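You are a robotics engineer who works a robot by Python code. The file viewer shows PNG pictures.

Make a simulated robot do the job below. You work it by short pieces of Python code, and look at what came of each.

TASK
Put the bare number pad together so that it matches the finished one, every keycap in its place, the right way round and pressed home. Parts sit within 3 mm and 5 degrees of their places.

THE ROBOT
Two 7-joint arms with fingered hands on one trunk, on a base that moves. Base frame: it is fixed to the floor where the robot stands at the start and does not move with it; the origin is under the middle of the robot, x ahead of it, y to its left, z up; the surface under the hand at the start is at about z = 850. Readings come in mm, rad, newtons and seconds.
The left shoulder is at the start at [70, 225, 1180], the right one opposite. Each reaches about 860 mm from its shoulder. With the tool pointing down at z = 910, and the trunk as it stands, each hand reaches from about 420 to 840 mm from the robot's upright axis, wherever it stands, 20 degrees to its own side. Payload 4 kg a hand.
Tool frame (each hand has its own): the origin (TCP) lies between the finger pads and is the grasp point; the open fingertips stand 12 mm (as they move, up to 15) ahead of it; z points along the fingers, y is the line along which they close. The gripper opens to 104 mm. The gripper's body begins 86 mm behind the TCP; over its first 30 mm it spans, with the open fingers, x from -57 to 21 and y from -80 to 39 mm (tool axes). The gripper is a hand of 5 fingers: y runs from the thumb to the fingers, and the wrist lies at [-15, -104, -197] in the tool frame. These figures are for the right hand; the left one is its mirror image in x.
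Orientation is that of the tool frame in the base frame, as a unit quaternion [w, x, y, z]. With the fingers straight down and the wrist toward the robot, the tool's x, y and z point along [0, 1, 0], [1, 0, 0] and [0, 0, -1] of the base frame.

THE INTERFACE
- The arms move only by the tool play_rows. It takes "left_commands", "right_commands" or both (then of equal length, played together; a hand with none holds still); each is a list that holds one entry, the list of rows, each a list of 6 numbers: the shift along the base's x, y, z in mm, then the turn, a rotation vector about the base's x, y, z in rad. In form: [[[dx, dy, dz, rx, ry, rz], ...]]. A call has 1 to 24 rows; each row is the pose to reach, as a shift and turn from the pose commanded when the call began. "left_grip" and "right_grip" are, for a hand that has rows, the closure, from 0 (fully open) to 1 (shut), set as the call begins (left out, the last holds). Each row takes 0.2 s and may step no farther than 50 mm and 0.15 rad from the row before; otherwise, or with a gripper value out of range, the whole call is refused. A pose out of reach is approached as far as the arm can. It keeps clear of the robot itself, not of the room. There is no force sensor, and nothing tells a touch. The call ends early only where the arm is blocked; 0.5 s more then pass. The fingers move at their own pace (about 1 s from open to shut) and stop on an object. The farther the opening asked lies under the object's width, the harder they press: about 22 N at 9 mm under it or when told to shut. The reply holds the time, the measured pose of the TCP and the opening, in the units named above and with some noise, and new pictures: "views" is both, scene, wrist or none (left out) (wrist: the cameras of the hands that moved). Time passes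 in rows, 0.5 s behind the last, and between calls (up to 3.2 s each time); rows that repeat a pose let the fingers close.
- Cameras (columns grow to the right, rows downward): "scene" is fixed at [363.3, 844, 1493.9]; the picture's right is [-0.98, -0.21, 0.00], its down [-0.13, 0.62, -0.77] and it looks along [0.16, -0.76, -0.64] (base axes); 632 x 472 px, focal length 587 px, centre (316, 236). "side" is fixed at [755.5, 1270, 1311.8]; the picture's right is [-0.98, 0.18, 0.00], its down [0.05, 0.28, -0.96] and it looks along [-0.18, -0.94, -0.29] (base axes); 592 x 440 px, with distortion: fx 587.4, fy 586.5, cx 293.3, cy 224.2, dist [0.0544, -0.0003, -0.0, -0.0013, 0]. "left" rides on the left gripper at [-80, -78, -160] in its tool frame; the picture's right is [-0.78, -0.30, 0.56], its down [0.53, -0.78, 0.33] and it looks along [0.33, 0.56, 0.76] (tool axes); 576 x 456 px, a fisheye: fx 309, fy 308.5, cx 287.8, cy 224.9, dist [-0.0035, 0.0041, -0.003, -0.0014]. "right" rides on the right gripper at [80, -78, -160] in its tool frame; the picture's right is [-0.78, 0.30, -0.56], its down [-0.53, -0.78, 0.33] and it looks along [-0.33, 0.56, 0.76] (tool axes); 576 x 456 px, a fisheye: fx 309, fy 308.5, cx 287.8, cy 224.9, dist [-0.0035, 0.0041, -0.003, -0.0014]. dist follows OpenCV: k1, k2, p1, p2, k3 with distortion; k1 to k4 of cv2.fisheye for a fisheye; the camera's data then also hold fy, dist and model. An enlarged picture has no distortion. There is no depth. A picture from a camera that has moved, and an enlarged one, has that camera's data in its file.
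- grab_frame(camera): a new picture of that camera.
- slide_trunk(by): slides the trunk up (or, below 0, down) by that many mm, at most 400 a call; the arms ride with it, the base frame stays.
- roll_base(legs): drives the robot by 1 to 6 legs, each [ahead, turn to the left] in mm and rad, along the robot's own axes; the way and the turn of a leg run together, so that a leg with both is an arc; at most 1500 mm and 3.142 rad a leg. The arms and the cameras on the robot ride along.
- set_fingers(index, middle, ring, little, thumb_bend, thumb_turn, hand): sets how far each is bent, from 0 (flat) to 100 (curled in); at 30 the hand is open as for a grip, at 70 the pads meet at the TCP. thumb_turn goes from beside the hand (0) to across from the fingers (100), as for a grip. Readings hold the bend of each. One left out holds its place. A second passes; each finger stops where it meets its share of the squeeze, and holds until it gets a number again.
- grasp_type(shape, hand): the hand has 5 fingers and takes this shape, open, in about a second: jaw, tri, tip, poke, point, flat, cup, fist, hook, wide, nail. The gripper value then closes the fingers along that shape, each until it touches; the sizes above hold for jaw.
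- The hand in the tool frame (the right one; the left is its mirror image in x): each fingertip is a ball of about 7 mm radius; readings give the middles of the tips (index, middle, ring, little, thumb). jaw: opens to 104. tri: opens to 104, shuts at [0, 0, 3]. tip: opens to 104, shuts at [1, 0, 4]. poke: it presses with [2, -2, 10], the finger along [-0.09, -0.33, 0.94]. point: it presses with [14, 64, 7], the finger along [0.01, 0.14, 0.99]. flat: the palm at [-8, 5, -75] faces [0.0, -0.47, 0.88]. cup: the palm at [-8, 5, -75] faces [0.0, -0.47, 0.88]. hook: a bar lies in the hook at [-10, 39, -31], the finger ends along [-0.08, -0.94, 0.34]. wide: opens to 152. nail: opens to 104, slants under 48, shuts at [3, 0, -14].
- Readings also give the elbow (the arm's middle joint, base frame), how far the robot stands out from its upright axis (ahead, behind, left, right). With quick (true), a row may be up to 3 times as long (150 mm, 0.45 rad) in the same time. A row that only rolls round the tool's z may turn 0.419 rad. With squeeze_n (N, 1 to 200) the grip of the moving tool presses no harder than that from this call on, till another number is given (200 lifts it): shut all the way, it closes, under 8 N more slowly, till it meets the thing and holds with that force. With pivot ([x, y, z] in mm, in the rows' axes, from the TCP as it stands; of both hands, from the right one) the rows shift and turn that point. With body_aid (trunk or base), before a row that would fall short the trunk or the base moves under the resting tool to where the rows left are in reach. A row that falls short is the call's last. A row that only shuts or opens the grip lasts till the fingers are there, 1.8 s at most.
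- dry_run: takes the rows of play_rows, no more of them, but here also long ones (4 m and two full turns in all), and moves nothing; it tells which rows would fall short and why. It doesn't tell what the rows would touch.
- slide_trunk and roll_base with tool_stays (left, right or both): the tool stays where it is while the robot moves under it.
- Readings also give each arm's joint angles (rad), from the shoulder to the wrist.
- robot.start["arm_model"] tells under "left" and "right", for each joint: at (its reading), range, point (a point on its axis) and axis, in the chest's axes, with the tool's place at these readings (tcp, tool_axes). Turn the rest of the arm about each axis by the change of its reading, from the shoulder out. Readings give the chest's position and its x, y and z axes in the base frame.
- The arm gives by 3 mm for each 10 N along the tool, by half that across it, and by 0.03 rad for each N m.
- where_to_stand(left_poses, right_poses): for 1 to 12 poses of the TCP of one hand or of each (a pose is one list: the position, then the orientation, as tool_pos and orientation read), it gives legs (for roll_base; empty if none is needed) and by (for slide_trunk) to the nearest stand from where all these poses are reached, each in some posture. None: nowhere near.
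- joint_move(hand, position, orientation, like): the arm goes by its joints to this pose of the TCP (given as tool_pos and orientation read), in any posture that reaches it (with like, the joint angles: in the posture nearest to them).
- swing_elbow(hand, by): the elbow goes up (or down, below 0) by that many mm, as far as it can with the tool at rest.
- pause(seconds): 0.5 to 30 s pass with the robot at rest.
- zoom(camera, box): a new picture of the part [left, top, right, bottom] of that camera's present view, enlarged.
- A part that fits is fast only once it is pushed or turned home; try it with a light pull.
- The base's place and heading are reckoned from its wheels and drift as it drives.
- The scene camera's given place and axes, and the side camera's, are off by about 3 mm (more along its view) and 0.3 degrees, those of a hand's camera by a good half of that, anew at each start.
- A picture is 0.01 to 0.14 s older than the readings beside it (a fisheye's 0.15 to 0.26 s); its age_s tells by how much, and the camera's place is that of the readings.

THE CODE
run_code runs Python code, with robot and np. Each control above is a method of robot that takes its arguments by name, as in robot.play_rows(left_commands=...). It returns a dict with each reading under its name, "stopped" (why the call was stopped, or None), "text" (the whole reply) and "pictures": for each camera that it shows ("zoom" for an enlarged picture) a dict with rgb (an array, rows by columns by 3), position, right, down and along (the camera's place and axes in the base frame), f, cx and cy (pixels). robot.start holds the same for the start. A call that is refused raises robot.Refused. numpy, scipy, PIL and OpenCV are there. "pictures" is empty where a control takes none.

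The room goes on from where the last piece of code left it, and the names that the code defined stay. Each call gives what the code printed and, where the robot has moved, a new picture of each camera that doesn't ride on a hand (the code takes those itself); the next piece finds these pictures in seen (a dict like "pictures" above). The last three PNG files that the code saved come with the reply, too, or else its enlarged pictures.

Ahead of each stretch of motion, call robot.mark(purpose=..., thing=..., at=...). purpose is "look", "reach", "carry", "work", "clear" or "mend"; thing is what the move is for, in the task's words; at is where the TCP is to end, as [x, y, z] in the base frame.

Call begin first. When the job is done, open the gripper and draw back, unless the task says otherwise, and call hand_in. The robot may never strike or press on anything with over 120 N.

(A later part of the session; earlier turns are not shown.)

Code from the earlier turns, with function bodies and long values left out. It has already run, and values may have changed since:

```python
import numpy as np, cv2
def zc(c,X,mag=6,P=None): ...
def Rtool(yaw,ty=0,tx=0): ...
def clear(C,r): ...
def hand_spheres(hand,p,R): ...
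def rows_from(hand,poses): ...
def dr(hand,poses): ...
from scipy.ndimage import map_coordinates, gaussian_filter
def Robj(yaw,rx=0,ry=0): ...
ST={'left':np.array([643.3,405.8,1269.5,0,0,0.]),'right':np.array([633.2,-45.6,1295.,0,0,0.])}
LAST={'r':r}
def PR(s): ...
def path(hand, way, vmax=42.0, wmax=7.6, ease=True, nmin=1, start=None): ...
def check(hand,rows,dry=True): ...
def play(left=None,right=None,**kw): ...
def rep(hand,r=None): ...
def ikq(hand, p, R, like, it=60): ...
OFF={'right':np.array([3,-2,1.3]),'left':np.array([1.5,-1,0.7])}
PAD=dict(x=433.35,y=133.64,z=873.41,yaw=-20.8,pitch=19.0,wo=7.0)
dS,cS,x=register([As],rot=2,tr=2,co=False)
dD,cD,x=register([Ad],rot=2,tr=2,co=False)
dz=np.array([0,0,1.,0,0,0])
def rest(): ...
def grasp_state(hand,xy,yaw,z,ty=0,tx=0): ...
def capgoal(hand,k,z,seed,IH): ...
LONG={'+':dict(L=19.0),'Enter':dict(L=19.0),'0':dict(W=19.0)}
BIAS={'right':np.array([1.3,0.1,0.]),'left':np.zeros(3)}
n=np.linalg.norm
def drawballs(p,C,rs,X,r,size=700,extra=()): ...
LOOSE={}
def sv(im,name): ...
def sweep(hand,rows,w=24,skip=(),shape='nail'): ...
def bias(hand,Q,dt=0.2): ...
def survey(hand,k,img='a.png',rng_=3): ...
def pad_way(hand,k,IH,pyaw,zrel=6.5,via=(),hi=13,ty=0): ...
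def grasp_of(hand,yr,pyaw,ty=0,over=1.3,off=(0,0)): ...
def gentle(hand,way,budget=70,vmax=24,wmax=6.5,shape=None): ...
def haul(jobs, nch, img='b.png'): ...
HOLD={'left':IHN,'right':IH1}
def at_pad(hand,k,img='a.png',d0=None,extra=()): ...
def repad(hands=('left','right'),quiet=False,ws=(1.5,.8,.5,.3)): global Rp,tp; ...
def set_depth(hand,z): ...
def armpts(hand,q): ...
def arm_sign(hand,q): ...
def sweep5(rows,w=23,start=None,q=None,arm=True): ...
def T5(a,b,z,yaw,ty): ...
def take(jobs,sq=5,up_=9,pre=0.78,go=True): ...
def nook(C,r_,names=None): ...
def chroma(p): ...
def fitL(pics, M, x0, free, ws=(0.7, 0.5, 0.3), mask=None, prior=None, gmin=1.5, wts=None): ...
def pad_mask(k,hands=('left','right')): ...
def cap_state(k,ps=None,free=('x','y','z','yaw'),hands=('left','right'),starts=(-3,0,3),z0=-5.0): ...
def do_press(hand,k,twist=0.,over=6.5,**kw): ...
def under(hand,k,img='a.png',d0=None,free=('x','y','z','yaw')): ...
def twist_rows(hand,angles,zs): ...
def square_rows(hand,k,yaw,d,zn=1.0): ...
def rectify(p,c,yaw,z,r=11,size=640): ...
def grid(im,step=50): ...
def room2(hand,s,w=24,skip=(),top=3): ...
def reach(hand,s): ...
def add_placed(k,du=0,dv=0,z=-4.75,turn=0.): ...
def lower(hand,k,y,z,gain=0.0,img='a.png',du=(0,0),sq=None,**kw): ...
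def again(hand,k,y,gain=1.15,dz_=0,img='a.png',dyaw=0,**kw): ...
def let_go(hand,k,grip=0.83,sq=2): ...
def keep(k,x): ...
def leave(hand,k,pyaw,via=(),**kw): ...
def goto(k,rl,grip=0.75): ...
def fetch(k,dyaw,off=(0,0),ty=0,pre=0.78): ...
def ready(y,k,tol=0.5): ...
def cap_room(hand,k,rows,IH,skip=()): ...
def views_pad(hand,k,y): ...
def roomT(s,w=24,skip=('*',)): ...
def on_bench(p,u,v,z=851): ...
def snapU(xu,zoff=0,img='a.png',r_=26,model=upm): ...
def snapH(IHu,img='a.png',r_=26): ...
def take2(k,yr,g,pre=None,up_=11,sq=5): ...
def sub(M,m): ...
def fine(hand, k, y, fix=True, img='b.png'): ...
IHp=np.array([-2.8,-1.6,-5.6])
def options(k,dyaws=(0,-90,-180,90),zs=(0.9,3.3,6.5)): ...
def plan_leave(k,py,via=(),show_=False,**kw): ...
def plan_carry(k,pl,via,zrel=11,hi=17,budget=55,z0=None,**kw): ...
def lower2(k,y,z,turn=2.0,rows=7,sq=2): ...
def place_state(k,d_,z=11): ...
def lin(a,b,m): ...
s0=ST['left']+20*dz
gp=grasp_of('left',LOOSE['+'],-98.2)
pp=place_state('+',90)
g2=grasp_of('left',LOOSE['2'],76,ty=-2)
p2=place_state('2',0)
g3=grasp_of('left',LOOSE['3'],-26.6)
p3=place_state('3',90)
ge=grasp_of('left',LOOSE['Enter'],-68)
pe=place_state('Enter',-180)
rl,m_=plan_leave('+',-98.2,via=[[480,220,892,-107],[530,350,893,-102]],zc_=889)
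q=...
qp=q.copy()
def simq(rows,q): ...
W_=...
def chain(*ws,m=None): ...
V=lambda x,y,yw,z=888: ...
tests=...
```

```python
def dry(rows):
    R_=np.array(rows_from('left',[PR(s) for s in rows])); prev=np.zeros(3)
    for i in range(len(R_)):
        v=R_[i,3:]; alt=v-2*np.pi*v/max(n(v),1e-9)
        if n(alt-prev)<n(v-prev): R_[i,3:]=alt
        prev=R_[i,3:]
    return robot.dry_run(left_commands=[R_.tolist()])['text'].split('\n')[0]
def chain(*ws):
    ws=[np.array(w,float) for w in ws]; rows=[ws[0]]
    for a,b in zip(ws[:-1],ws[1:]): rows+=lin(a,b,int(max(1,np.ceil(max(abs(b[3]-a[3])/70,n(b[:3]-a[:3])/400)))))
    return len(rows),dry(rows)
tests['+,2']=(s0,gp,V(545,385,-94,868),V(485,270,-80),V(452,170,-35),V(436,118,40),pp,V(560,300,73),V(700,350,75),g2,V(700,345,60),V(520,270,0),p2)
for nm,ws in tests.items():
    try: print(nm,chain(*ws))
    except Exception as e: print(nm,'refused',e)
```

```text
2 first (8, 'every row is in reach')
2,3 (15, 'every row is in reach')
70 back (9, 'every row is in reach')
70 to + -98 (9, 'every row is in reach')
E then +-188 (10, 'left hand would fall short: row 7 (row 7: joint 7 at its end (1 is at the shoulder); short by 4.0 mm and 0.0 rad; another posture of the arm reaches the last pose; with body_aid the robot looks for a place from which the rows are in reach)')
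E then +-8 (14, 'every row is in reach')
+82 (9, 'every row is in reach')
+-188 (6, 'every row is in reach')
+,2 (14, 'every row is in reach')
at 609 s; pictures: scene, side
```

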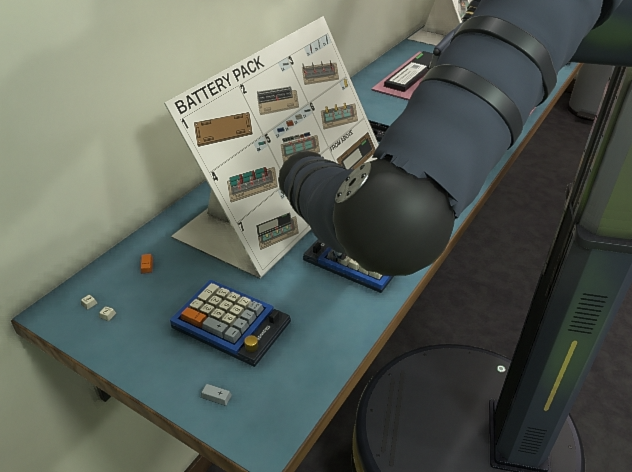

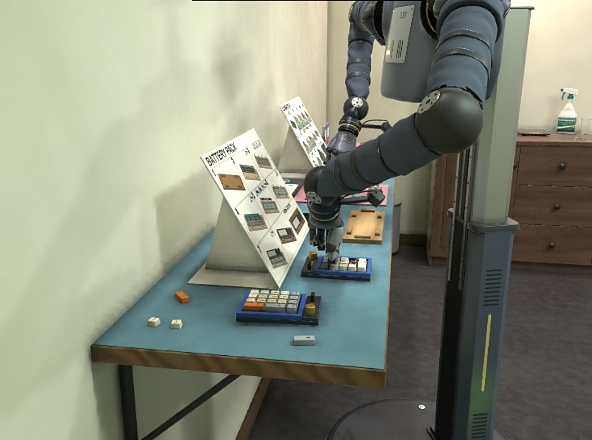

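```python
def tneed(start,q,w):
    rr=path('left',w,start=start,vmax=14,wmax=3.5,ease=False); Q_=np.vstack([q,simq(rr,q)]); B_=bias('left',Q_,1.0); c=gaussian_filter(np.maximum(abs(B_[:,2]),.25*n(B_,axis=1)),1.5,mode='nearest'); t=np.sqrt(c)/np.sqrt(c).sum()
    cum=np.cumsum(B_/t[:,None],0); lim=np.array(robot.start['arm_model']['left']['range']); mar=np.minimum(Q_-lim[:,0],lim[:,1]-Q_).min()
    return round(max(cum[:,2].max()/60,abs(cum[:,:2]).max()/200),1),cum[-1].round(),round(np.abs(Q_[:,5]).min(),2),round(mar,2),Q_[-1].round(2)
q_now=np.array(LAST['r']['left_joint angles'])
for py,d_,pre in ((-98.2,90,[]),(-188.2,0,[]),(81.8,-90,[V(470,230,-20)]),(-8.2,-180,[V(470,230,-30)])):
    g_=grasp_of('left',LOOSE['+'],py)+11*dz; q_=simq(path('left',pre+[g_],start=s0,vmax=15,wmax=3),q_now)[-1]; pl=place_state('+',d_); D_=pl[3]-py
    for fr in ((.08,.25,.55),(.05,.12,.35),(.15,.45,.75),(.3,.7,.9),(.45,.85,.96)):
        w=[np.r_[g_[:2]+(pl[:2]-g_[:2])*a+off,z_,py+D_*b,0,0] for a,b,off,z_ in zip((.2,.5,.8),fr,([-15,8],[-22,10],[-12,5]),(870,880,882))]+[pl]
        print(py,fr,tneed(g_,q_,w))
```

```text
-98.2 (0.08, 0.25, 0.55) (np.float64(36.1), array([-1472.,    34.,  2166.]), np.float64(0.23), np.float64(0.2), array([-0.49, -0.2 , -0.56,  1.92, -1.06, -1.63,  1.64]))
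-98.2 (0.05, 0.12, 0.35) (np.float64(32.1), array([-1588.,   325.,  1924.]), np.float64(0.33), np.float64(0.2), array([-0.49, -0.2 , -0.57,  1.92, -1.05, -1.63,  1.64]))
-98.2 (0.15, 0.45, 0.75) (np.float64(41.0), array([-1463.,   -84.,  2458.]), np.float64(0.15), np.float64(0.21), array([-0.49, -0.19, -0.57,  1.92, -1.05, -1.64,  1.64]))
-98.2 (0.3, 0.7, 0.9) (np.float64(19.4), array([-1564.,  2716.,  1164.]), np.float64(0.05), np.float64(-0.71), array([ 0.64,  0.33, -1.79,  1.92,  3.58,  2.1 , -0.2 ]))
-98.2 (0.45, 0.85, 0.96) (np.float64(18.1), array([-1474.,  2416.,  1084.]), np.float64(0.01), np.float64(-0.76), array([ 0.67,  0.32, -1.83,  1.92,  3.62,  2.09, -0.16]))
-188.2 (0.08, 0.25, 0.55) (np.float64(22.2), array([-1168.,     2.,  1332.]), np.float64(0.52), np.float64(-0.02), array([-0.31,  0.63, -0.83,  2.18, -0.28, -1.  ,  0.77]))
-188.2 (0.05, 0.12, 0.35) (np.float64(20.5), array([-1058.,    87.,  1231.]), np.float64(0.59), np.float64(-0.02), array([-0.34,  0.61, -0.8 ,  2.18, -0.28, -0.99,  0.74]))
-188.2 (0.15, 0.45, 0.75) (np.float64(25.6), array([-1210.,  -133.,  1535.]), np.float64(0.41), np.float64(-0.02), array([-0.29,  0.64, -0.86,  2.18, -0.29, -1.01,  0.79]))
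-188.2 (0.3, 0.7, 0.9) (np.float64(30.7), array([-1269.,  -185.,  1839.]), np.float64(0.26), np.float64(-0.02), array([-0.3 ,  0.64, -0.86,  2.18, -0.29, -1.01,  0.79]))
-188.2 (0.45, 0.85, 0.96) (np.float64(34.9), array([-1331.,  -145.,  2096.]), np.float64(0.18), np.float64(-0.02), array([-0.32,  0.63, -0.83,  2.18, -0.28, -1.  ,  0.77]))
81.8 (0.08, 0.25, 0.55) (np.float64(7.9), array([-1128.,  1279.,   471.]), np.float64(0.57), np.float64(0.3), array([ 0.75,  0.84, -1.66,  1.94,  1.32, -0.7 , -0.97]))
81.8 (0.05, 0.12, 0.35) (np.float64(11.2), array([-1552.,  1151.,   671.]), np.float64(0.55), np.float64(0.3), array([ 0.86,  0.83, -1.8 ,  1.94,  1.34, -0.63, -0.94]))
81.8 (0.15, 0.45, 0.75) (np.float64(7.0), array([-643., 1399.,  389.]), np.float64(0.51), np.float64(0.37), array([ 0.67,  0.84, -1.57,  1.94,  1.3 , -0.76, -0.99]))
81.8 (0.3, 0.7, 0.9) (np.float64(9.0), array([-632., 1562.,  542.]), np.float64(0.25), np.float64(0.46), array([ 0.68,  0.84, -1.58,  1.94,  1.3 , -0.75, -0.99]))
81.8 (0.45, 0.85, 0.96) (np.float64(13.9), array([-1114.,  1806.,   837.]), np.float64(0.13), np.float64(0.46), array([ 0.65,  0.84, -1.54,  1.94,  1.29, -0.77, -1.  ]))
-8.2 (0.08, 0.25, 0.55) (np.float64(12.4), array([ 33., 750., 745.]), np.float64(0.2), np.float64(0.55), array([ 1.03,  0.37, -1.93,  1.7 ,  1.54, -1.43, -2.1 ]))
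-8.2 (0.05, 0.12, 0.35) (np.float64(18.8), array([-108.,  476., 1129.]), np.float64(0.29), np.float64(0.42), array([ 0.96,  0.39, -1.85,  1.7 ,  1.49, -1.5 , -2.11]))
-8.2 (0.15, 0.45, 0.75) (np.float64(7.9), array([-356., 1353.,  364.]), np.float64(0.01), np.float64(-0.45), array([ 1.65, -0.46, -3.01,  1.7 , -0.01,  0.58,  0.16]))
-8.2 (0.3, 0.7, 0.9) (np.float64(9.7), array([-440., 1200.,  576.]), np.float64(0.03), np.float64(-0.42), array([ 1.62, -0.34, -2.91,  1.7 , -0.3 ,  0.6 ,  0.39]))
-8.2 (0.45, 0.85, 0.96) (np.float64(14.2), array([-480., 1169.,  851.]), np.float64(0.01), np.float64(-0.43), array([ 1.61, -0.3 , -2.87,  1.7 , -0.41,  0.62,  0.46]))
at 609 s; pictures: none, as the robot has not moved
```

```python
def arm_check(rows,q=None):
    Q_=simq(rows,np.array(LAST['r']['left_joint angles']) if q is None else q); return 'arm-sign',min(arm_sign('left',q_) for q_ in Q_),'min q6',np.abs(Q_[:,5]).min().round(2),'end',Q_[-1].round(2)
def plan_leave(k,py,via=(),show_=False,**kw):
    rl=leave('left',k,py,via=via,**kw); s0=ST['left'].copy(); ST['left']=rl[0]; sw_=sweep('left',rl[1:],skip=(k,)); ST['left']=s0
    if show_: print(rl.round(1))
    print(check('left',rl,dry=False),dry(rl[np.round(np.linspace(0,len(rl)-1,min(24,len(rl)))).astype(int)]),sw_,arm_check(rl)); return rl,sw_[0][0]
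rl,m_=plan_leave('2',75.5,via=[[478,205,891,-62],[555,325,893,-5],[680,378,892,45],[755,358,886,68]],zc_=889,ty=-2,show_=True)
print([room2('left',s,skip=('2',),top=2) for s in rl[-5:]])
```

```text
[[ 459.8  132.4  875.5 -108.9   -0.     0. ]
 [ 461.2  138.1  880.  -105.3   -0.     0. ]
 [ 463.8  148.6  884.6  -98.4   -0.     0. ]
 [ 466.6  160.6  887.   -90.3   -0.2    0. ]
 [ 469.2  172.6  888.7  -82.3   -0.5    0. ]
 [ 472.2  184.8  889.9  -74.2   -0.8    0. ]
 [ 475.8  197.8  890.7  -66.2   -1.     0. ]
 [ 480.5  212.2  891.2  -58.1   -1.     0. ]
 [ 487.7  229.1  891.7  -50.1   -1.     0. ]
 [ 496.9  247.6  892.1  -42.    -1.     0. ]
 [ 507.7  266.7  892.4  -33.9   -1.     0. ]
 [ 519.8  285.3  892.7  -25.9   -1.     0. ]
 [ 532.8  302.7  892.9  -17.8   -1.     0. ]
 [ 546.6  317.7  893.    -9.8   -1.     0. ]
 [ 561.1  329.6  893.    -1.7   -1.     0. ]
 [ 577.7  341.1  893.     6.4   -1.     0. ]
 [ 596.5  352.3  892.9   14.4   -1.     0. ]
 [ 617.   362.4  892.7   22.5   -1.     0. ]
 [ 638.8  370.8  892.5   30.5   -1.     0. ]
 [ 661.5  376.4  892.3   38.6   -1.     0. ]
 [ 684.9  377.9  891.9   46.7   -1.     0. ]
 [ 709.8  374.4  890.6   54.7   -1.     0. ]
 [ 736.6  366.3  888.2   62.8   -1.     0. ]
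 [ 765.1  348.3  884.7   70.7   -1.3    0. ]
 [ 781.1  326.8  875.2   74.9   -2.     0. ]
 [ 783.5  323.9  863.    75.5   -2.     0. ]
 [ 783.5  323.9  860.    75.5   -2.     0. ]]
rows 27 sign 25 wall 9 wrist 364..593 every row is in reach [(5.6, 'seated 7', 0), (5.6, 'seated 9', 0), (8.6, 'seated *', 0), (np.float64(8.6), 'wall', 24)] ('arm-sign', 24, 'min q6', np.float64(0.41), 'end', array([ 0.62,  0.24, -0.53,  0.91, -0.17, -1.4 ,  1.69]))
[[(38.1, 'fin frame'), (42.7, 'fin keys')], [(43.2, 'wall'), (48.7, 'sign')], [(17.2, 'wall'), (28.7, 'sign')], [(13.1, 'wall'), (27.3, 'sign')], [(13.1, 'wall'), (27.5, 'sign')]]
at 609 s; pictures: scene, side
```

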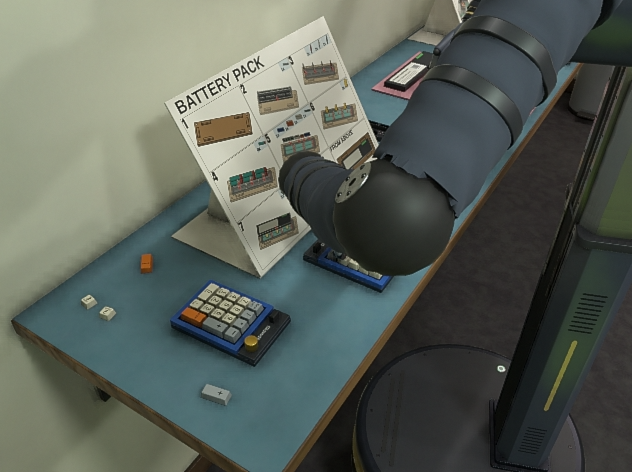

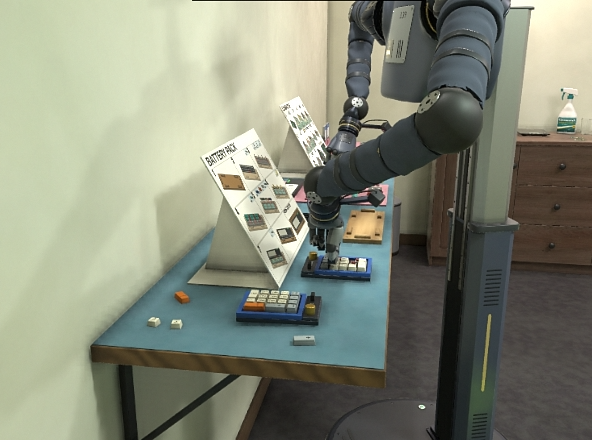

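```python
robot.mark(purpose='reach',thing='keycap 2',at=[float(v) for v in rl[-1][:3]]); play(left=rl[:23],left_grip=0.77,squeeze_n=200); rep('left')
C,r_=hand_spheres('left',*PR(ST['left'])); C=C-OFF['left']; q=np.array(LAST['r']['left_joint angles']); A_=armpts('left',q); print(arm_sign('left',q))
X=C[15]; ps=[cS(zc('scene',X,2.2)),cD(zc('side',X,2.2))]
sv(np.hstack([drawballs(p,np.vstack([C[[11,15,16]],A_[5]]),[48,24,20,45],X,150,size=800) for p in ps]),'a.png')
repad(); _=cap_state('8',z0=-4.6); _=cap_state('9',z0=-4.6); _=cap_state('*',z0=-4.6); _=cap_state('/',z0=-4.6); _=cap_state('5',z0=-4.6)
```

```text
t 614.0 left cmd [736.6 366.3 888.2  62.8  -1.    0. ] err [-0.5 -0.1  0.2] rot [-0.2   0.11 -0.07] w 25.6 tips [-3.2, 19.4, -13.4] [-2.1, -20.1, -14.1] chest z 1382.8 q [0.417, 0.483, -0.515, 1.337, -0.033, -1.426, 1.487]
77
pad moved [-0.07 -0.09 -0.06] {'s': 37, 'f': 602, 'l': 105} 0.052
8 turn 0.2 [np.float64(0.2), np.float64(0.3), np.float64(0.3)] uvz [ 0.47  0.13 -5.05] tilt 0 0 [12, 85] 0.066
9 turn -1.4 [np.float64(-1.4), np.float64(-1.4), np.float64(5.0)] uvz [-0.18  0.11 -4.75] tilt 0 0 [54, 84] 0.112
* turn 1.2 [np.float64(-2.6), np.float64(-2.5), np.float64(1.2)] uvz [ 0.03 -0.42 -4.95] tilt 0 0 [0, 76] 0.085
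/ turn -2.5 [np.float64(-2.5), np.float64(1.1), np.float64(1.0)] uvz [-0.04  0.14 -4.94] tilt 0 0 [0, 84] 0.101
5 turn 0.4 [np.float64(-0.0), np.float64(-0.0), np.float64(0.4)] uvz [ 0.09 -0.03 -4.88] tilt 0 0 [31, 74] 0.064
at 614 s; pictures: scene, side, a.png
```

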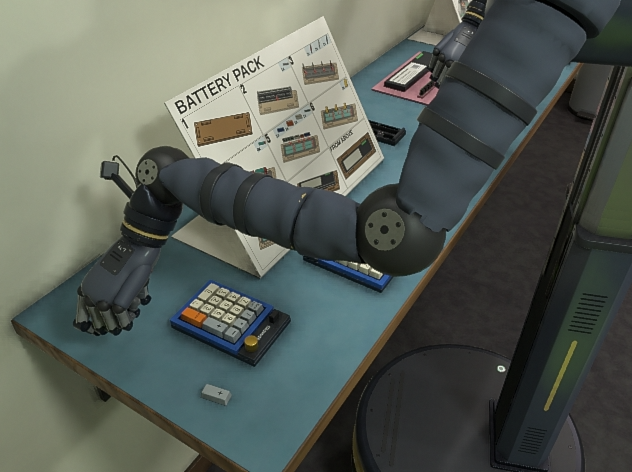

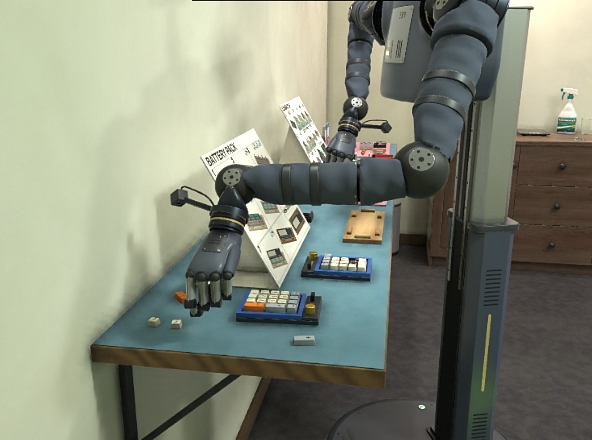

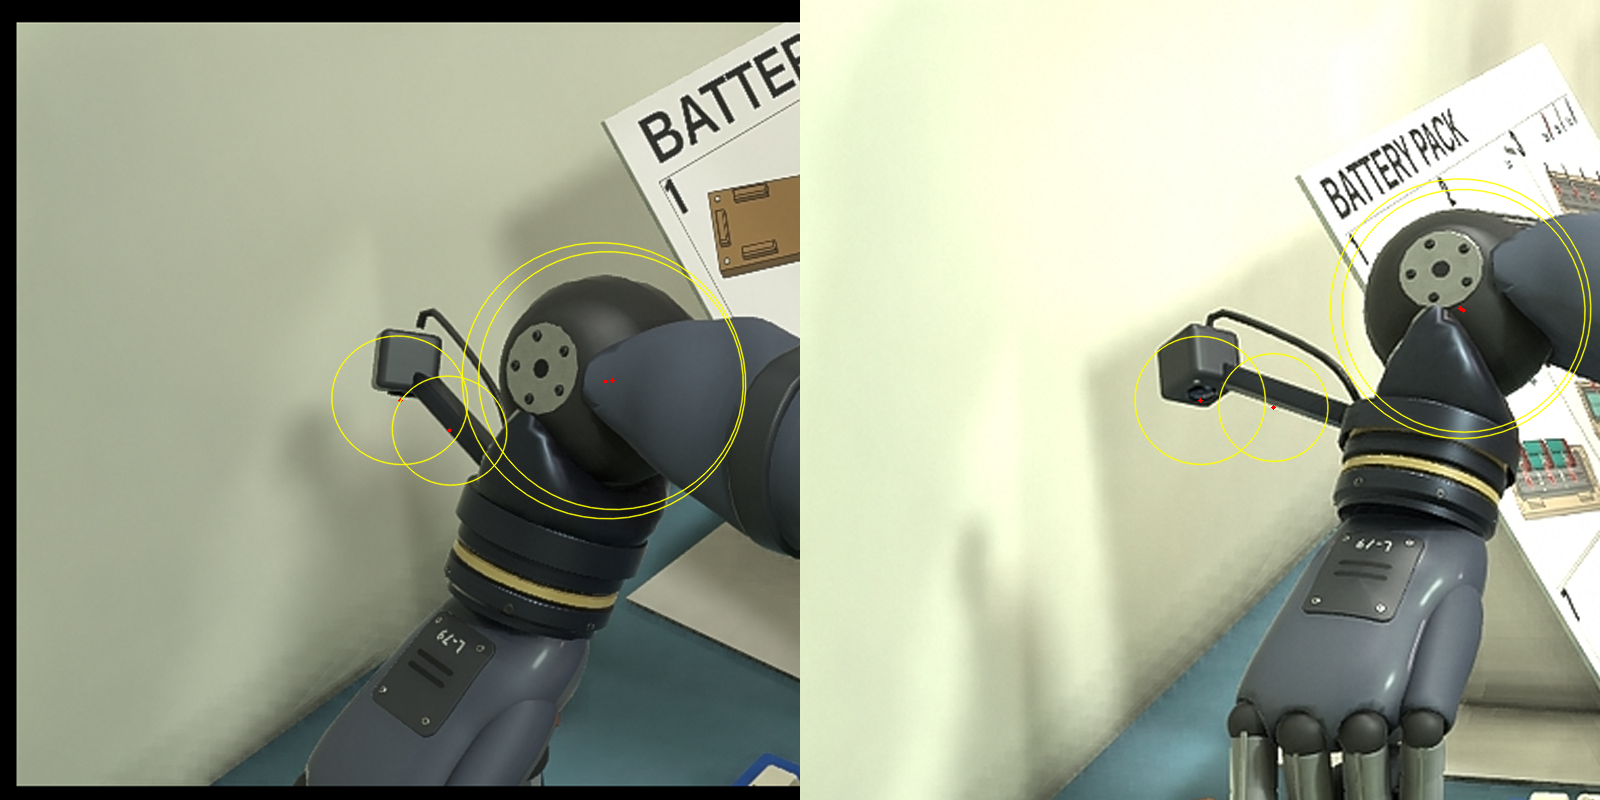

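```python
gh=grasp_state('left',np.array([LOOSE['2']['x'],LOOSE['2']['y']]),76.5,860.,0)
r=np.vstack([path('left',[np.r_[765,348,884,70.7,-0.5,0],gh+3*dz],vmax=24,wmax=5),[gh]]); print(r.round(1),[room2('left',s,skip=('2',),top=2) for s in r[-3:]],arm_check(r))
play(left=r); rest(); rep('left')
yr=survey('left','2',img='b.png'); g=grasp_of('left',yr,min(yr['yaw'],77.5),over=2.5); print(g.round(1),(g-ST['left']).round(1),room2('left',g,w=24,skip=('2',)),arm_sign('left',np.array(LAST['r']['left_joint angles'])))
```

```text
[[744.7 362.3 887.9  65.   -0.9   0. ]
 [759.  353.1 885.6  68.9  -0.6   0. ]
 [771.8 341.  879.9  72.8  -0.3   0. ]
 [780.8 328.8 868.2  75.6  -0.1   0. ]
 [783.5 323.9 863.   76.5   0.    0. ]
 [783.5 323.9 860.   76.5   0.    0. ]] [[(12.0, 'wall'), (31.5, 'sign')], [(6.4, 'wall'), (29.2, '3')], [(6.4, 'wall'), (27.8, '3')]] ('arm-sign', 23, 'min q6', np.float64(1.42), 'end', array([ 0.65,  0.23, -0.55,  0.85, -0.16, -1.42,  1.69]))
t 616.0 left cmd [783.5 323.9 860.   76.5   0.    0. ] err [0.8 0.3 0.1] rot [-0.01 -0.11  0.17] w 25.6 tips [-3.2, 19.4, -13.4] [-2.1, -20.1, -14.1] chest z 1382.0 q [0.649, 0.22, -0.538, 0.85, -0.169, -1.421, 1.689]
2 {'x': 788.4, 'y': 327.25, 'yaw': 79.32, '_rms': 0.03, '_n': [84]} free z 850.73 0.044
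fixed cameras {'x': 787.13, 'y': 325.11, 'z': 850.53, 'yaw': 78.9} -> hand {'x': 788.44, 'y': 327.16, 'z': 851.54, 'yaw': 79.33} legend points 301
[784.8 325.9 841.6  77.5   0.    0. ] [  1.3   2.  -18.4   1.    0.    0. ] [(4.8, 'wall'), (22.7, '3'), (35.1, 'sign')] 22
at 616 s; pictures: scene, side, b.png
```

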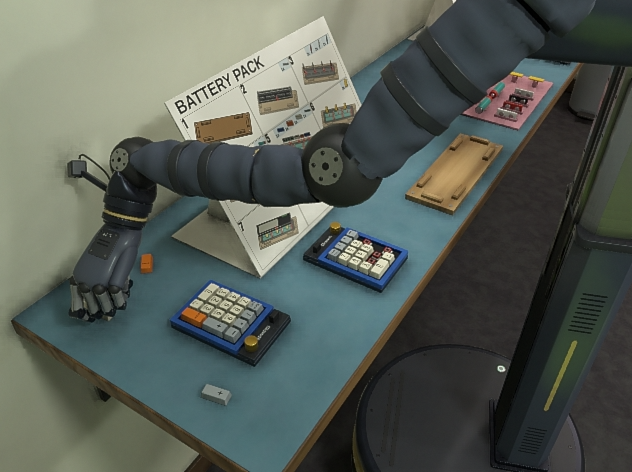

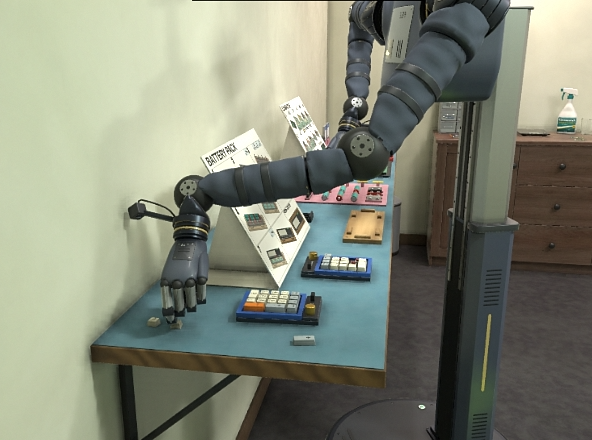

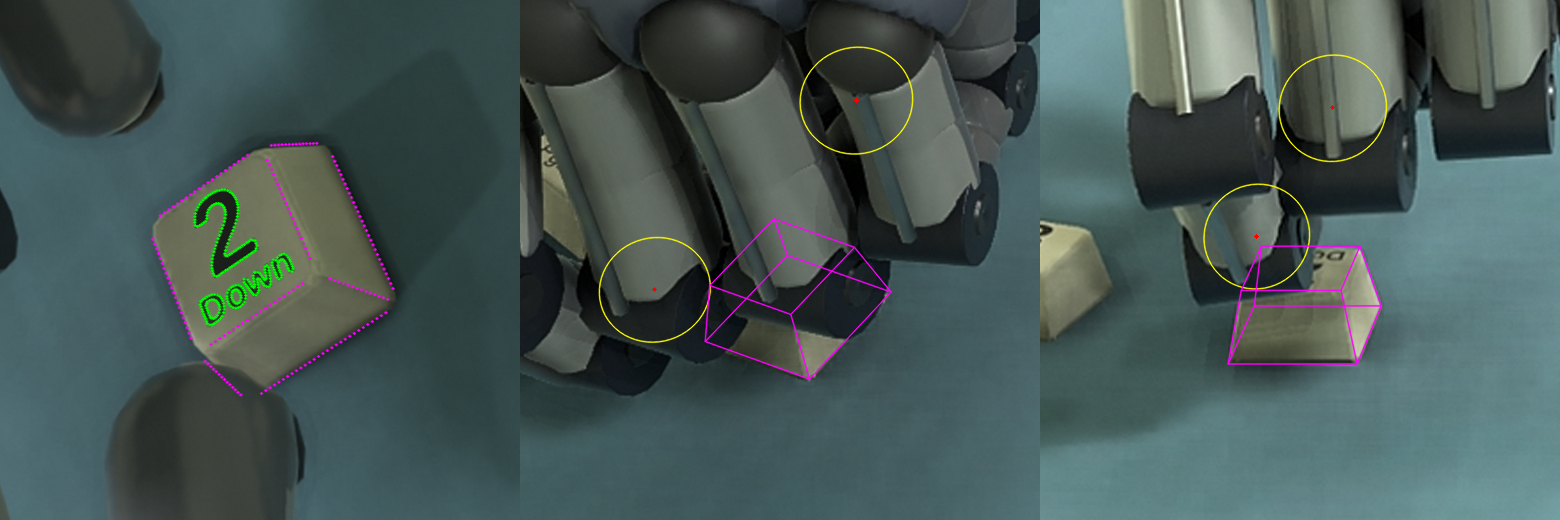

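```python
g[2]-=0.8; g=take2('2',yr,g); set_depth('left',-6.0)
def plan_carry(k,pl,via,zrel=11,hi=17,budget=55,z0=None,w0=None,**kw):
    w=pad_way('left',k,HOLD['left'],pl,via=via,zrel=zrel,hi=hi)
    if z0: w[0][2]=z0
    if w0 is not None: w[0]=np.array(w0,float)
    r,n_=gentle('left',w,budget=budget,**kw); wd_=14+LONG.get(k,{}).get('L',0)*(abs(HOLD['left'][0][1,1])>.7)
    print(check('left',r,dry=False),dry(r[np.round(np.linspace(0,len(r)-1,min(24,len(r)))).astype(int)]),arm_check(r)); print(sweep('left',r,w=wd_,skip=(k,)),cap_room('left',k,r,HOLD['left'])); return w,r,n_
w,r,n_=plan_carry('2',-20,[[735,362,876,66],[650,368,883,48],[530,295,884,15],[455,200,883,-10]],budget=50); print(np.array(w).round(1))
```

```text
t 616.9 left cmd [784.8 325.9 840.8  77.5   0.    0. ] err [ 0.  -0.8  1.9] rot [ 0.2  -0.25  0.21] w 25.6 tips [-2.7, 18.9, -13.6] [-2.1, -20.1, -14.1] chest z 1382.2 q [0.675, 0.19, -0.539, 0.73, -0.185, -1.349, 1.726]
t 618.0 left cmd [784.8 325.9 840.8  77.5   0.    0. ] err [-1.  -2.2  2. ] rot [ 0.22 -0.14  0.21] w 13.0 tips [-3.4, 13.4, -14.0] [-2.8, -16.3, -15.1] chest z 1382.2 q [0.674, 0.19, -0.539, 0.735, -0.185, -1.353, 1.726]
gripped 33 {'x': 788.62, 'y': 324.21, 'z': 850.04, 'yaw': 77.77, 'rx': -1.17, 'ry': 0.64, '_rms': 0.02, '_n': [325]} [-3.71 -3.64 -7.3 ]
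t 618.9 left cmd [784.8 325.9 851.8  77.5   0.    0. ] err [-0.7 -2.   0.7] rot [-0.01 -0.11  0.1 ] w 12.9 tips [-3.4, 13.4, -14.0] [-3.4, -15.7, -15.3] chest z 1382.2 q [0.661, 0.202, -0.534, 0.792, -0.18, -1.391, 1.712]
held 27 {'x': 789.51, 'y': 325.65, 'z': 860.7, 'yaw': 80.07, 'rx': -0.19, 'ry': -0.53, '_rms': 0.02, '_n': [353]} [-4.27 -2.04 -6.96] w 12.9
[-3.53 -1.31 -5.6 ]
gentle: rows 69 in 3 calls; bias [ 8. 68. 48.]
rows 69 sign 30 wall 2 wrist 318..604 every row is in reach ('arm-sign', 25, 'min q6', np.float64(0.9), 'end', array([-0.25,  0.88, -0.94,  2.21, -0.27, -0.9 ,  0.95]))
[(np.float64(0.8), 'wall', 0), (4.6, 'seated 0', 68), (4.6, 'seated 5', 68), (8.2, 'seated 1', 68)] [(5.2, 'seated 5', 68), (5.4, 'seated 1', 68), (5.5, 'seated 4', 68), (6.6, 'seated 6', 68)]
[[774.8 333.1 866.3  76.1   0.    0. ]
 [735.  362.  876.   66.    0.    0. ]
 [650.  368.  883.   48.    0.    0. ]
 [530.  295.  884.   15.    0.    0. ]
 [455.  200.  883.  -10.    0.    0. ]
 [427.8 156.3 881.  -21.1   0.    0. ]
 [423.6 149.5 876.  -22.8   0.    0. ]]
at 619 s; pictures: scene, side, a.png
```

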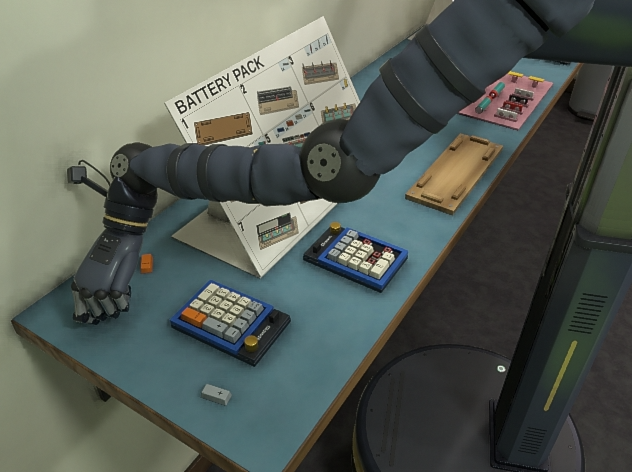

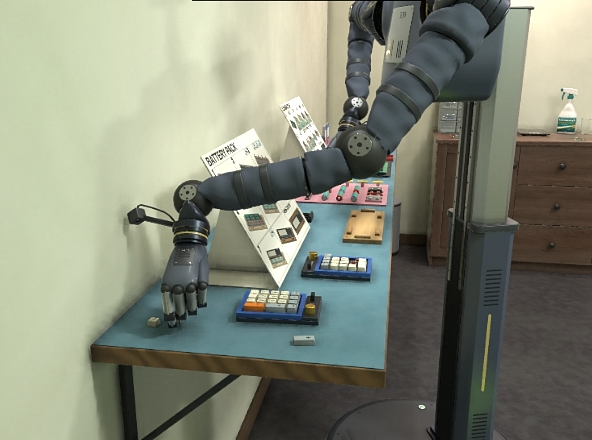

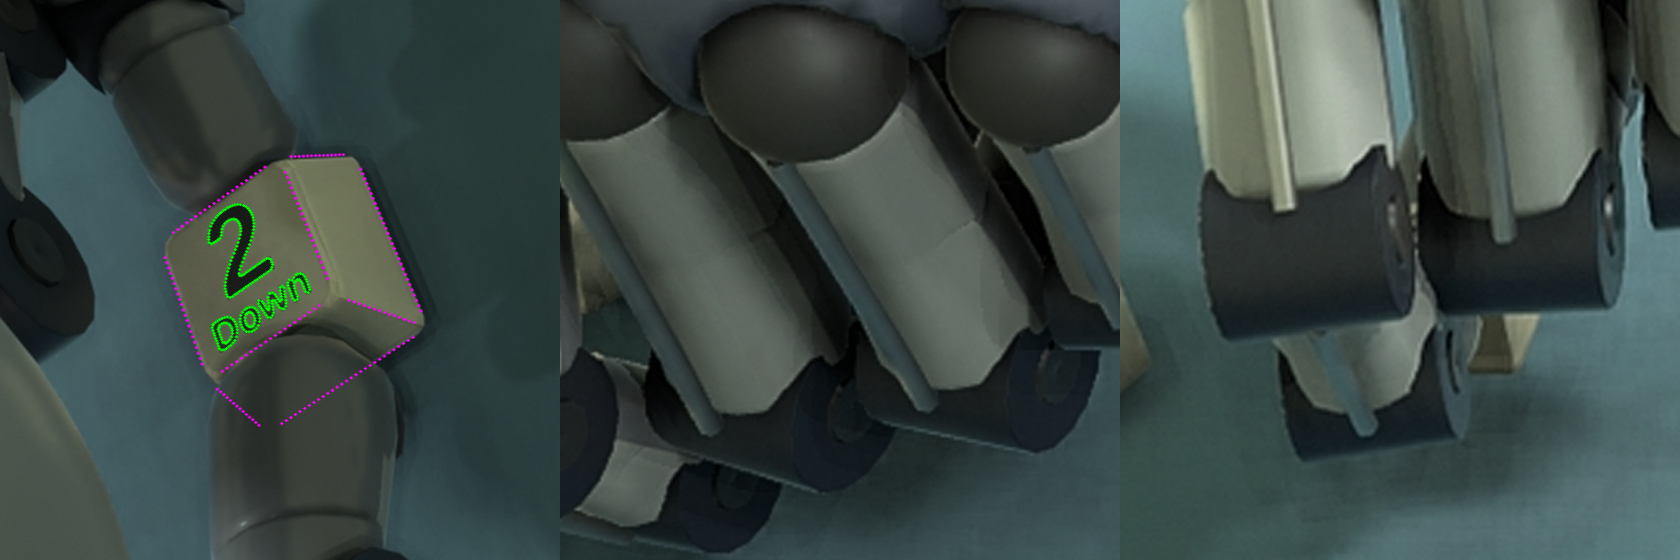

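```python
w,r,n_=plan_carry('2',-20,[[735,362,876,66],[650,368,883,48],[530,295,884,15],[455,200,883,-10]],budget=57)
robot.mark(purpose='carry',thing='keycap 2',at=[float(v) for v in r[-1][:3]])
haul({'left':('2',HOLD['left'],r)},n_); repad(); yb=at_pad('left','2',d0=np.r_[BIAS['left'],0,0,0]); print('turn',round(yb['yaw']-PAD['yaw'],1)); yf=fine('left','2',yb,img=None)
```

```text
gentle: rows 60 in 3 calls; bias [ 9. 78. 55.]
rows 60 sign 30 wall 2 wrist 318..603 every row is in reach ('arm-sign', 25, 'min q6', np.float64(0.9), 'end', array([-0.25,  0.88, -0.94,  2.21, -0.27, -0.9 ,  0.95]))
[(np.float64(0.9), 'wall', 0), (4.6, 'seated 0', 59), (4.6, 'seated 5', 59), (8.2, 'seated 1', 59)] [(5.2, 'seated 5', 59), (5.4, 'seated 1', 59), (5.5, 'seated 4', 59), (6.6, 'seated 6', 59)]
held 25 {'x': 698.65, 'y': 364.81, 'z': 889.22, 'yaw': 57.41, 'rx': -2.12, 'ry': -0.66, '_rms': 0.02, '_n': [361]} [-4.13 -2.3  -6.79] w 12.6
held 38 {'x': 537.1, 'y': 299.57, 'z': 892.46, 'yaw': 19.93, 'rx': 1.65, 'ry': -0.18, '_rms': 0.02, '_n': [356]} [-3.98 -2.49 -6.48] w 12.2
held 26 {'x': 420.86, 'y': 150.31, 'z': 884.34, 'yaw': -24.63, 'rx': 0.59, 'ry': 0.61, '_rms': 0.02, '_n': [292]} [-3.17 -2.74 -6.33] w 12.1
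pad moved [0.07 0.09 0.04] {'s': 16, 'f': 495, 'l': 408} 0.065
reg [-1.1  -0.15 -0.13 -2.79  4.8  -1.28] {'s': 132, 'f': 378, 'l': 1341} 0.114
hand   28 40 {'yaw': -24.78, 'rx': 0.31, 'ry': 0.18, '_rms': 0.03, '_n': [239]} [-1.28 -0.34 10.47]
stereo [(23, 0.5, 0.2), (18, 0.5, 0.2)] [-1.48  0.01 10.15]
in hand [-2.83 -2.38 -5.61]
turn -4.6
outline level [-1.44 -0.16 10.15] -4.6 0.034 | free [-1.52 -0.23 10.15] -4.1 -0.7 0.8 0.036
legend shift [-0.11 -0.04 -0.  ]
at 633 s; pictures: scene, side, b.png, a.png
```

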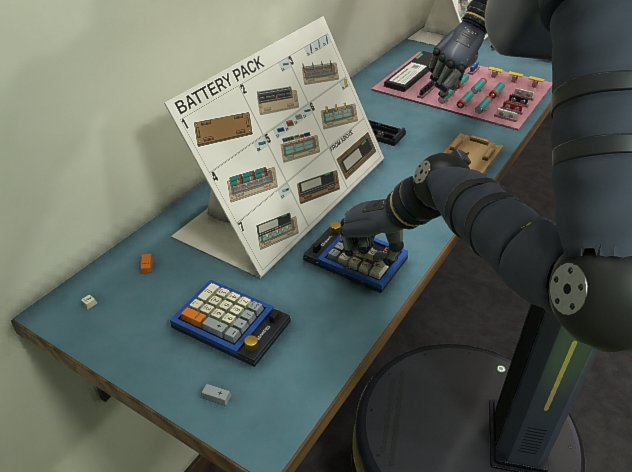

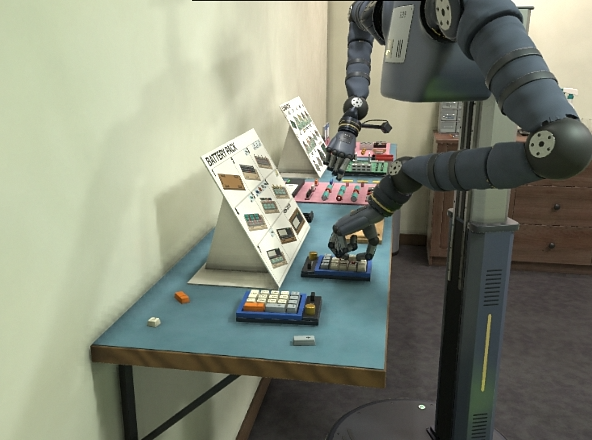

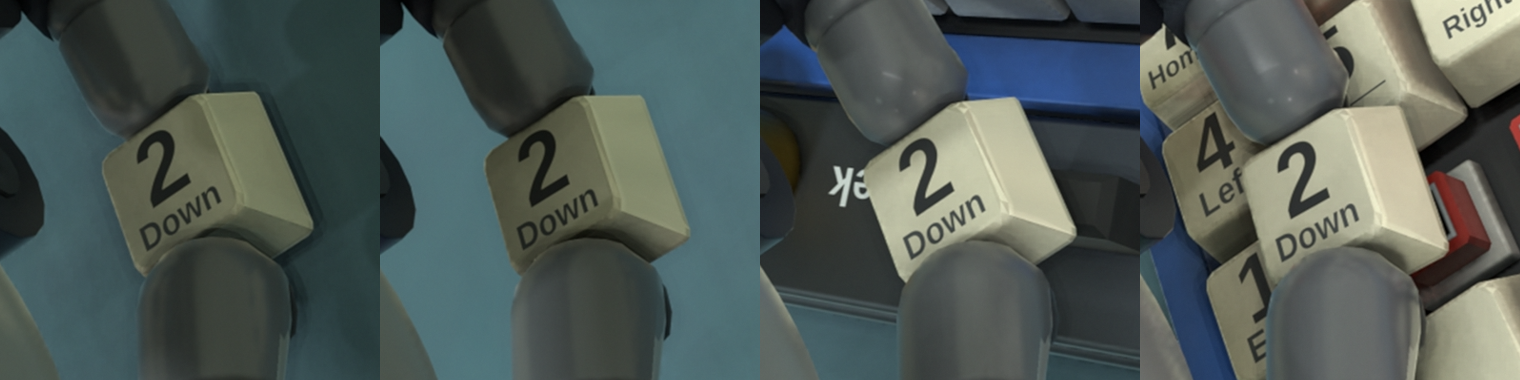

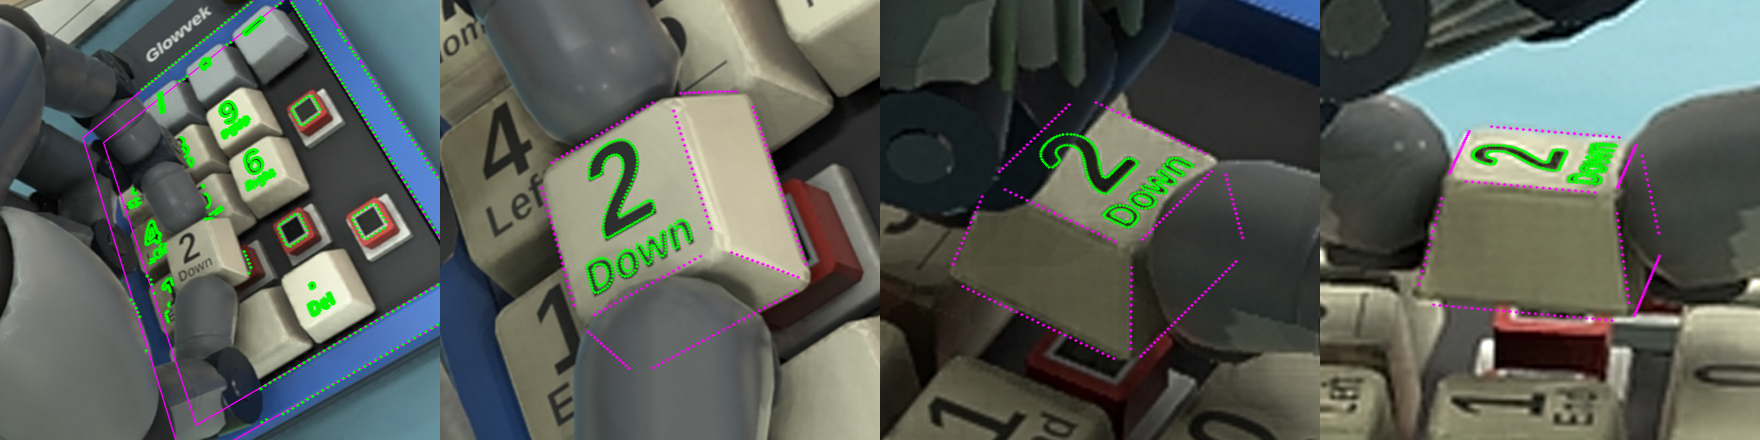

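```python
yb=lower2('2',yf,6.1,turn=1.3)
```

```text
move [-0.5  -1.09 -4.05  5.41  0.    0.  ]
t 634.9 left cmd [423.1 148.4 872.  -17.4   0.    0. ] err [ 0.1 -1.6  1.3] rot [-0.16  0.02 -0.02] w 12.6 tips [-3.0, 12.1, -13.3] [-2.4, -15.9, -15.2] chest z 1382.3 q [-0.278, 0.833, -0.927, 2.199, -0.342, -0.948, 1.031]
reg [-1.45 -0.34  0.41 -3.33  3.07 -4.22] {'s': 120, 'f': 354, 'l': 1369} 0.106
hand   40 40 {'yaw': -18.92, 'rx': -1.38, 'ry': 0.41, '_rms': 0.03, '_n': [238]} [ 0.29 -0.54  6.57]
stereo [(20, 0.2, 0.1), (16, 0.3, 0.1)] [ 0.21 -0.37  6.4 ]
in hand [-2.77 -2.61 -5.41]
turn 1.3
at 635 s; pictures: scene, side, a.png
```

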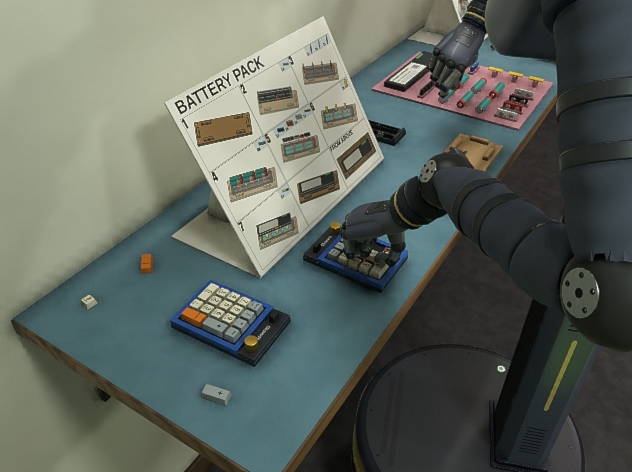

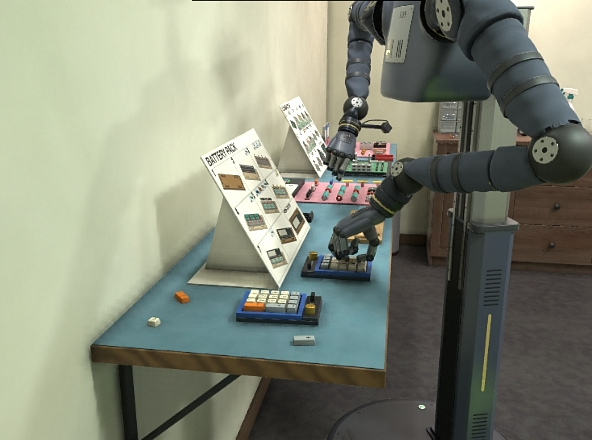

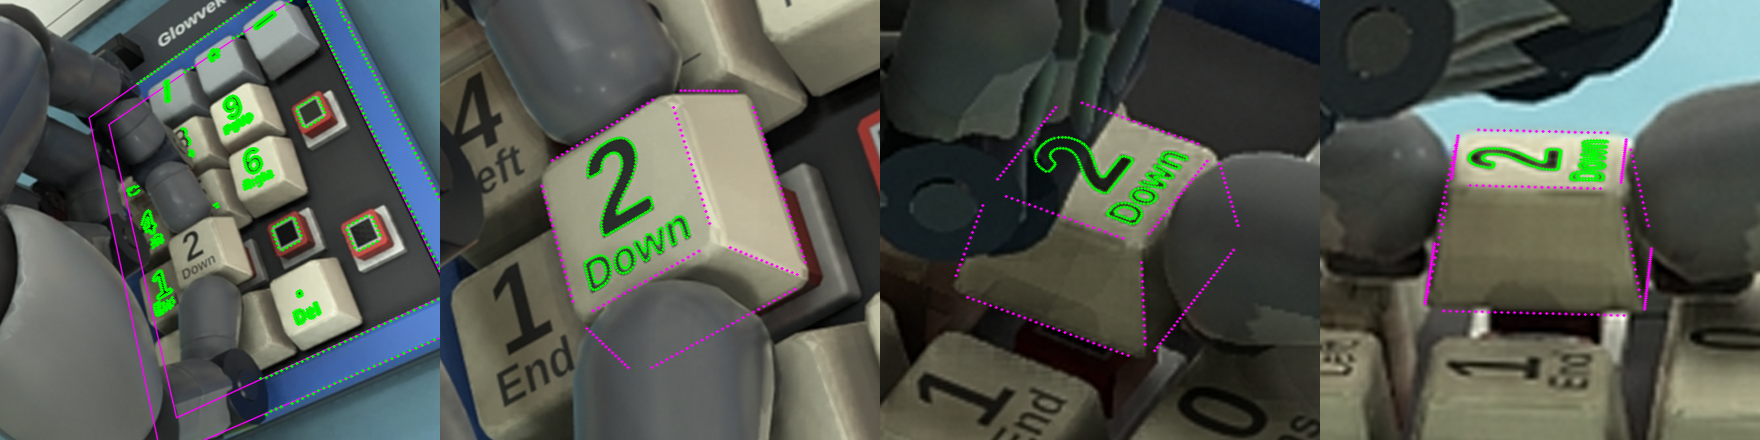

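```python
b_=let_go('left','2')
```

```text
t 636.5 left cmd [423.1 148.4 872.  -17.4   0.    0. ] err [ 0.1 -1.6  1.2] rot [-0.16  0.02 -0.02] w 17.4 tips [-3.4, 15.7, -13.1] [-3.0, -17.0, -15.3] chest z 1382.3 q [-0.278, 0.833, -0.927, 2.199, -0.342, -0.948, 1.031]
reg [-1.55 -0.37  0.44 -3.13  3.58 -4.24] {'s': 120, 'f': 364, 'l': 1410} 0.111
legend [31. 28. 19.] [ 0.25 -0.   -5.1 ]
2 turn -0.2 [np.float64(-0.2), np.float64(-0.2), np.float64(-0.0), np.float64(-0.0), np.float64(-0.0)] uvz [ 0.16 -0.14 -5.19] tilt -0.6 0.4 [163, 91, 71] 0.048
at 636 s; pictures: scene, side, a.png
```

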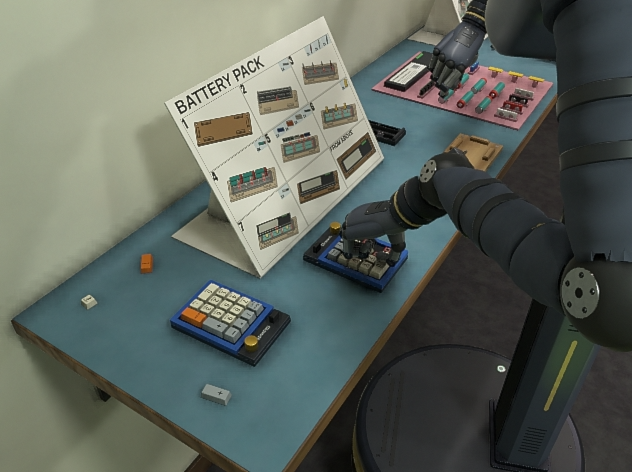

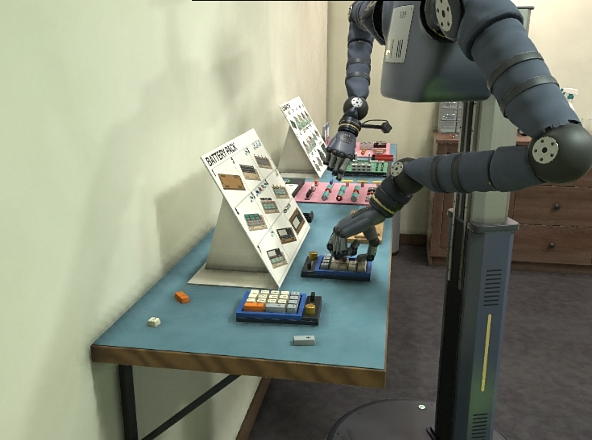

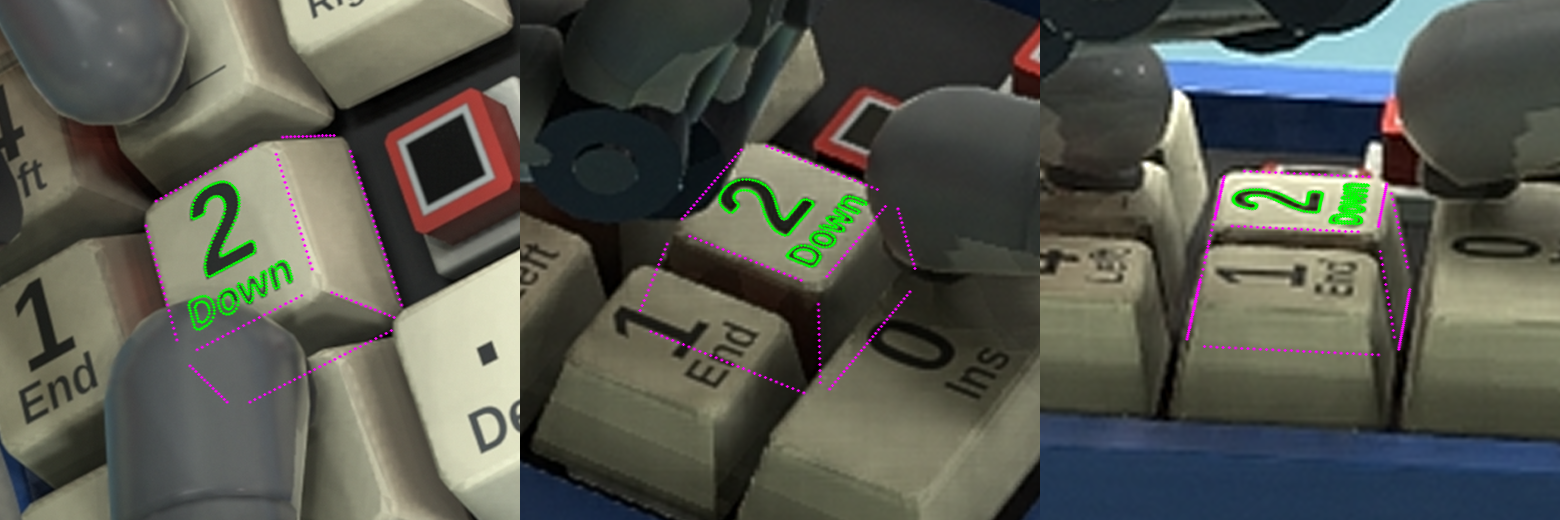

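```python
do_press('left','2'); keep('2',b_)
rl,m_=plan_leave('3',-26.6,via=[[500,248,892,-19],[610,310,893,-21],[740,320,888,-25]],zc_=889,show_=True)
```

```text
t 639.4 left cmd [421.9 149.2 864.5 -17.4   0.    0. ] err [ 0.3 -1.2  4.6] rot [-0.46 -0.34 -0.02] w 4.6 tips [-4.5, 7.4, -15.3] [-2.0, -10.0, -15.3] chest z 1383.7 q [-0.281, 0.827, -0.923, 2.187, -0.353, -0.93, 1.038]
[[421.9 149.2 875.5 -17.4   0.    0. ]
 [432.2 162.3 884.5 -17.6   0.    0. ]
 [453.1 191.9 888.7 -18.    0.    0. ]
 [478.8 226.1 891.2 -18.6   0.    0. ]
 [509.5 255.9 892.2 -19.2   0.    0. ]
 [543.9 281.5 892.7 -19.8   0.    0. ]
 [581.6 301.9 892.9 -20.4   0.    0. ]
 [623.2 311.8 892.9 -21.3   0.    0. ]
 [665.8 316.4 891.8 -22.7   0.    0. ]
 [708.5 319.2 889.8 -24.1   0.    0. ]
 [751.3 319.6 887.4 -25.2   0.    0. ]
 [793.7 313.9 884.4 -26.    0.    0. ]
 [820.5 309.8 874.3 -26.5   0.    0. ]
 [826.5 309.  863.  -26.6   0.    0. ]
 [826.5 309.  860.  -26.6   0.    0. ]]
rows 15 sign 67 wall 17 wrist 315..613 every row is in reach [(7.2, 'seated 0', 0), (7.2, 'seated 5', 0), (7.8, 'seated 4', 0), (9.4, 'seated 8', 0)] ('arm-sign', 159, 'min q6', np.float64(0.51), 'end', array([ 0.81,  0.54, -1.03,  0.72,  1.46, -0.59, -0.63]))
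at 639 s; pictures: scene, side
```

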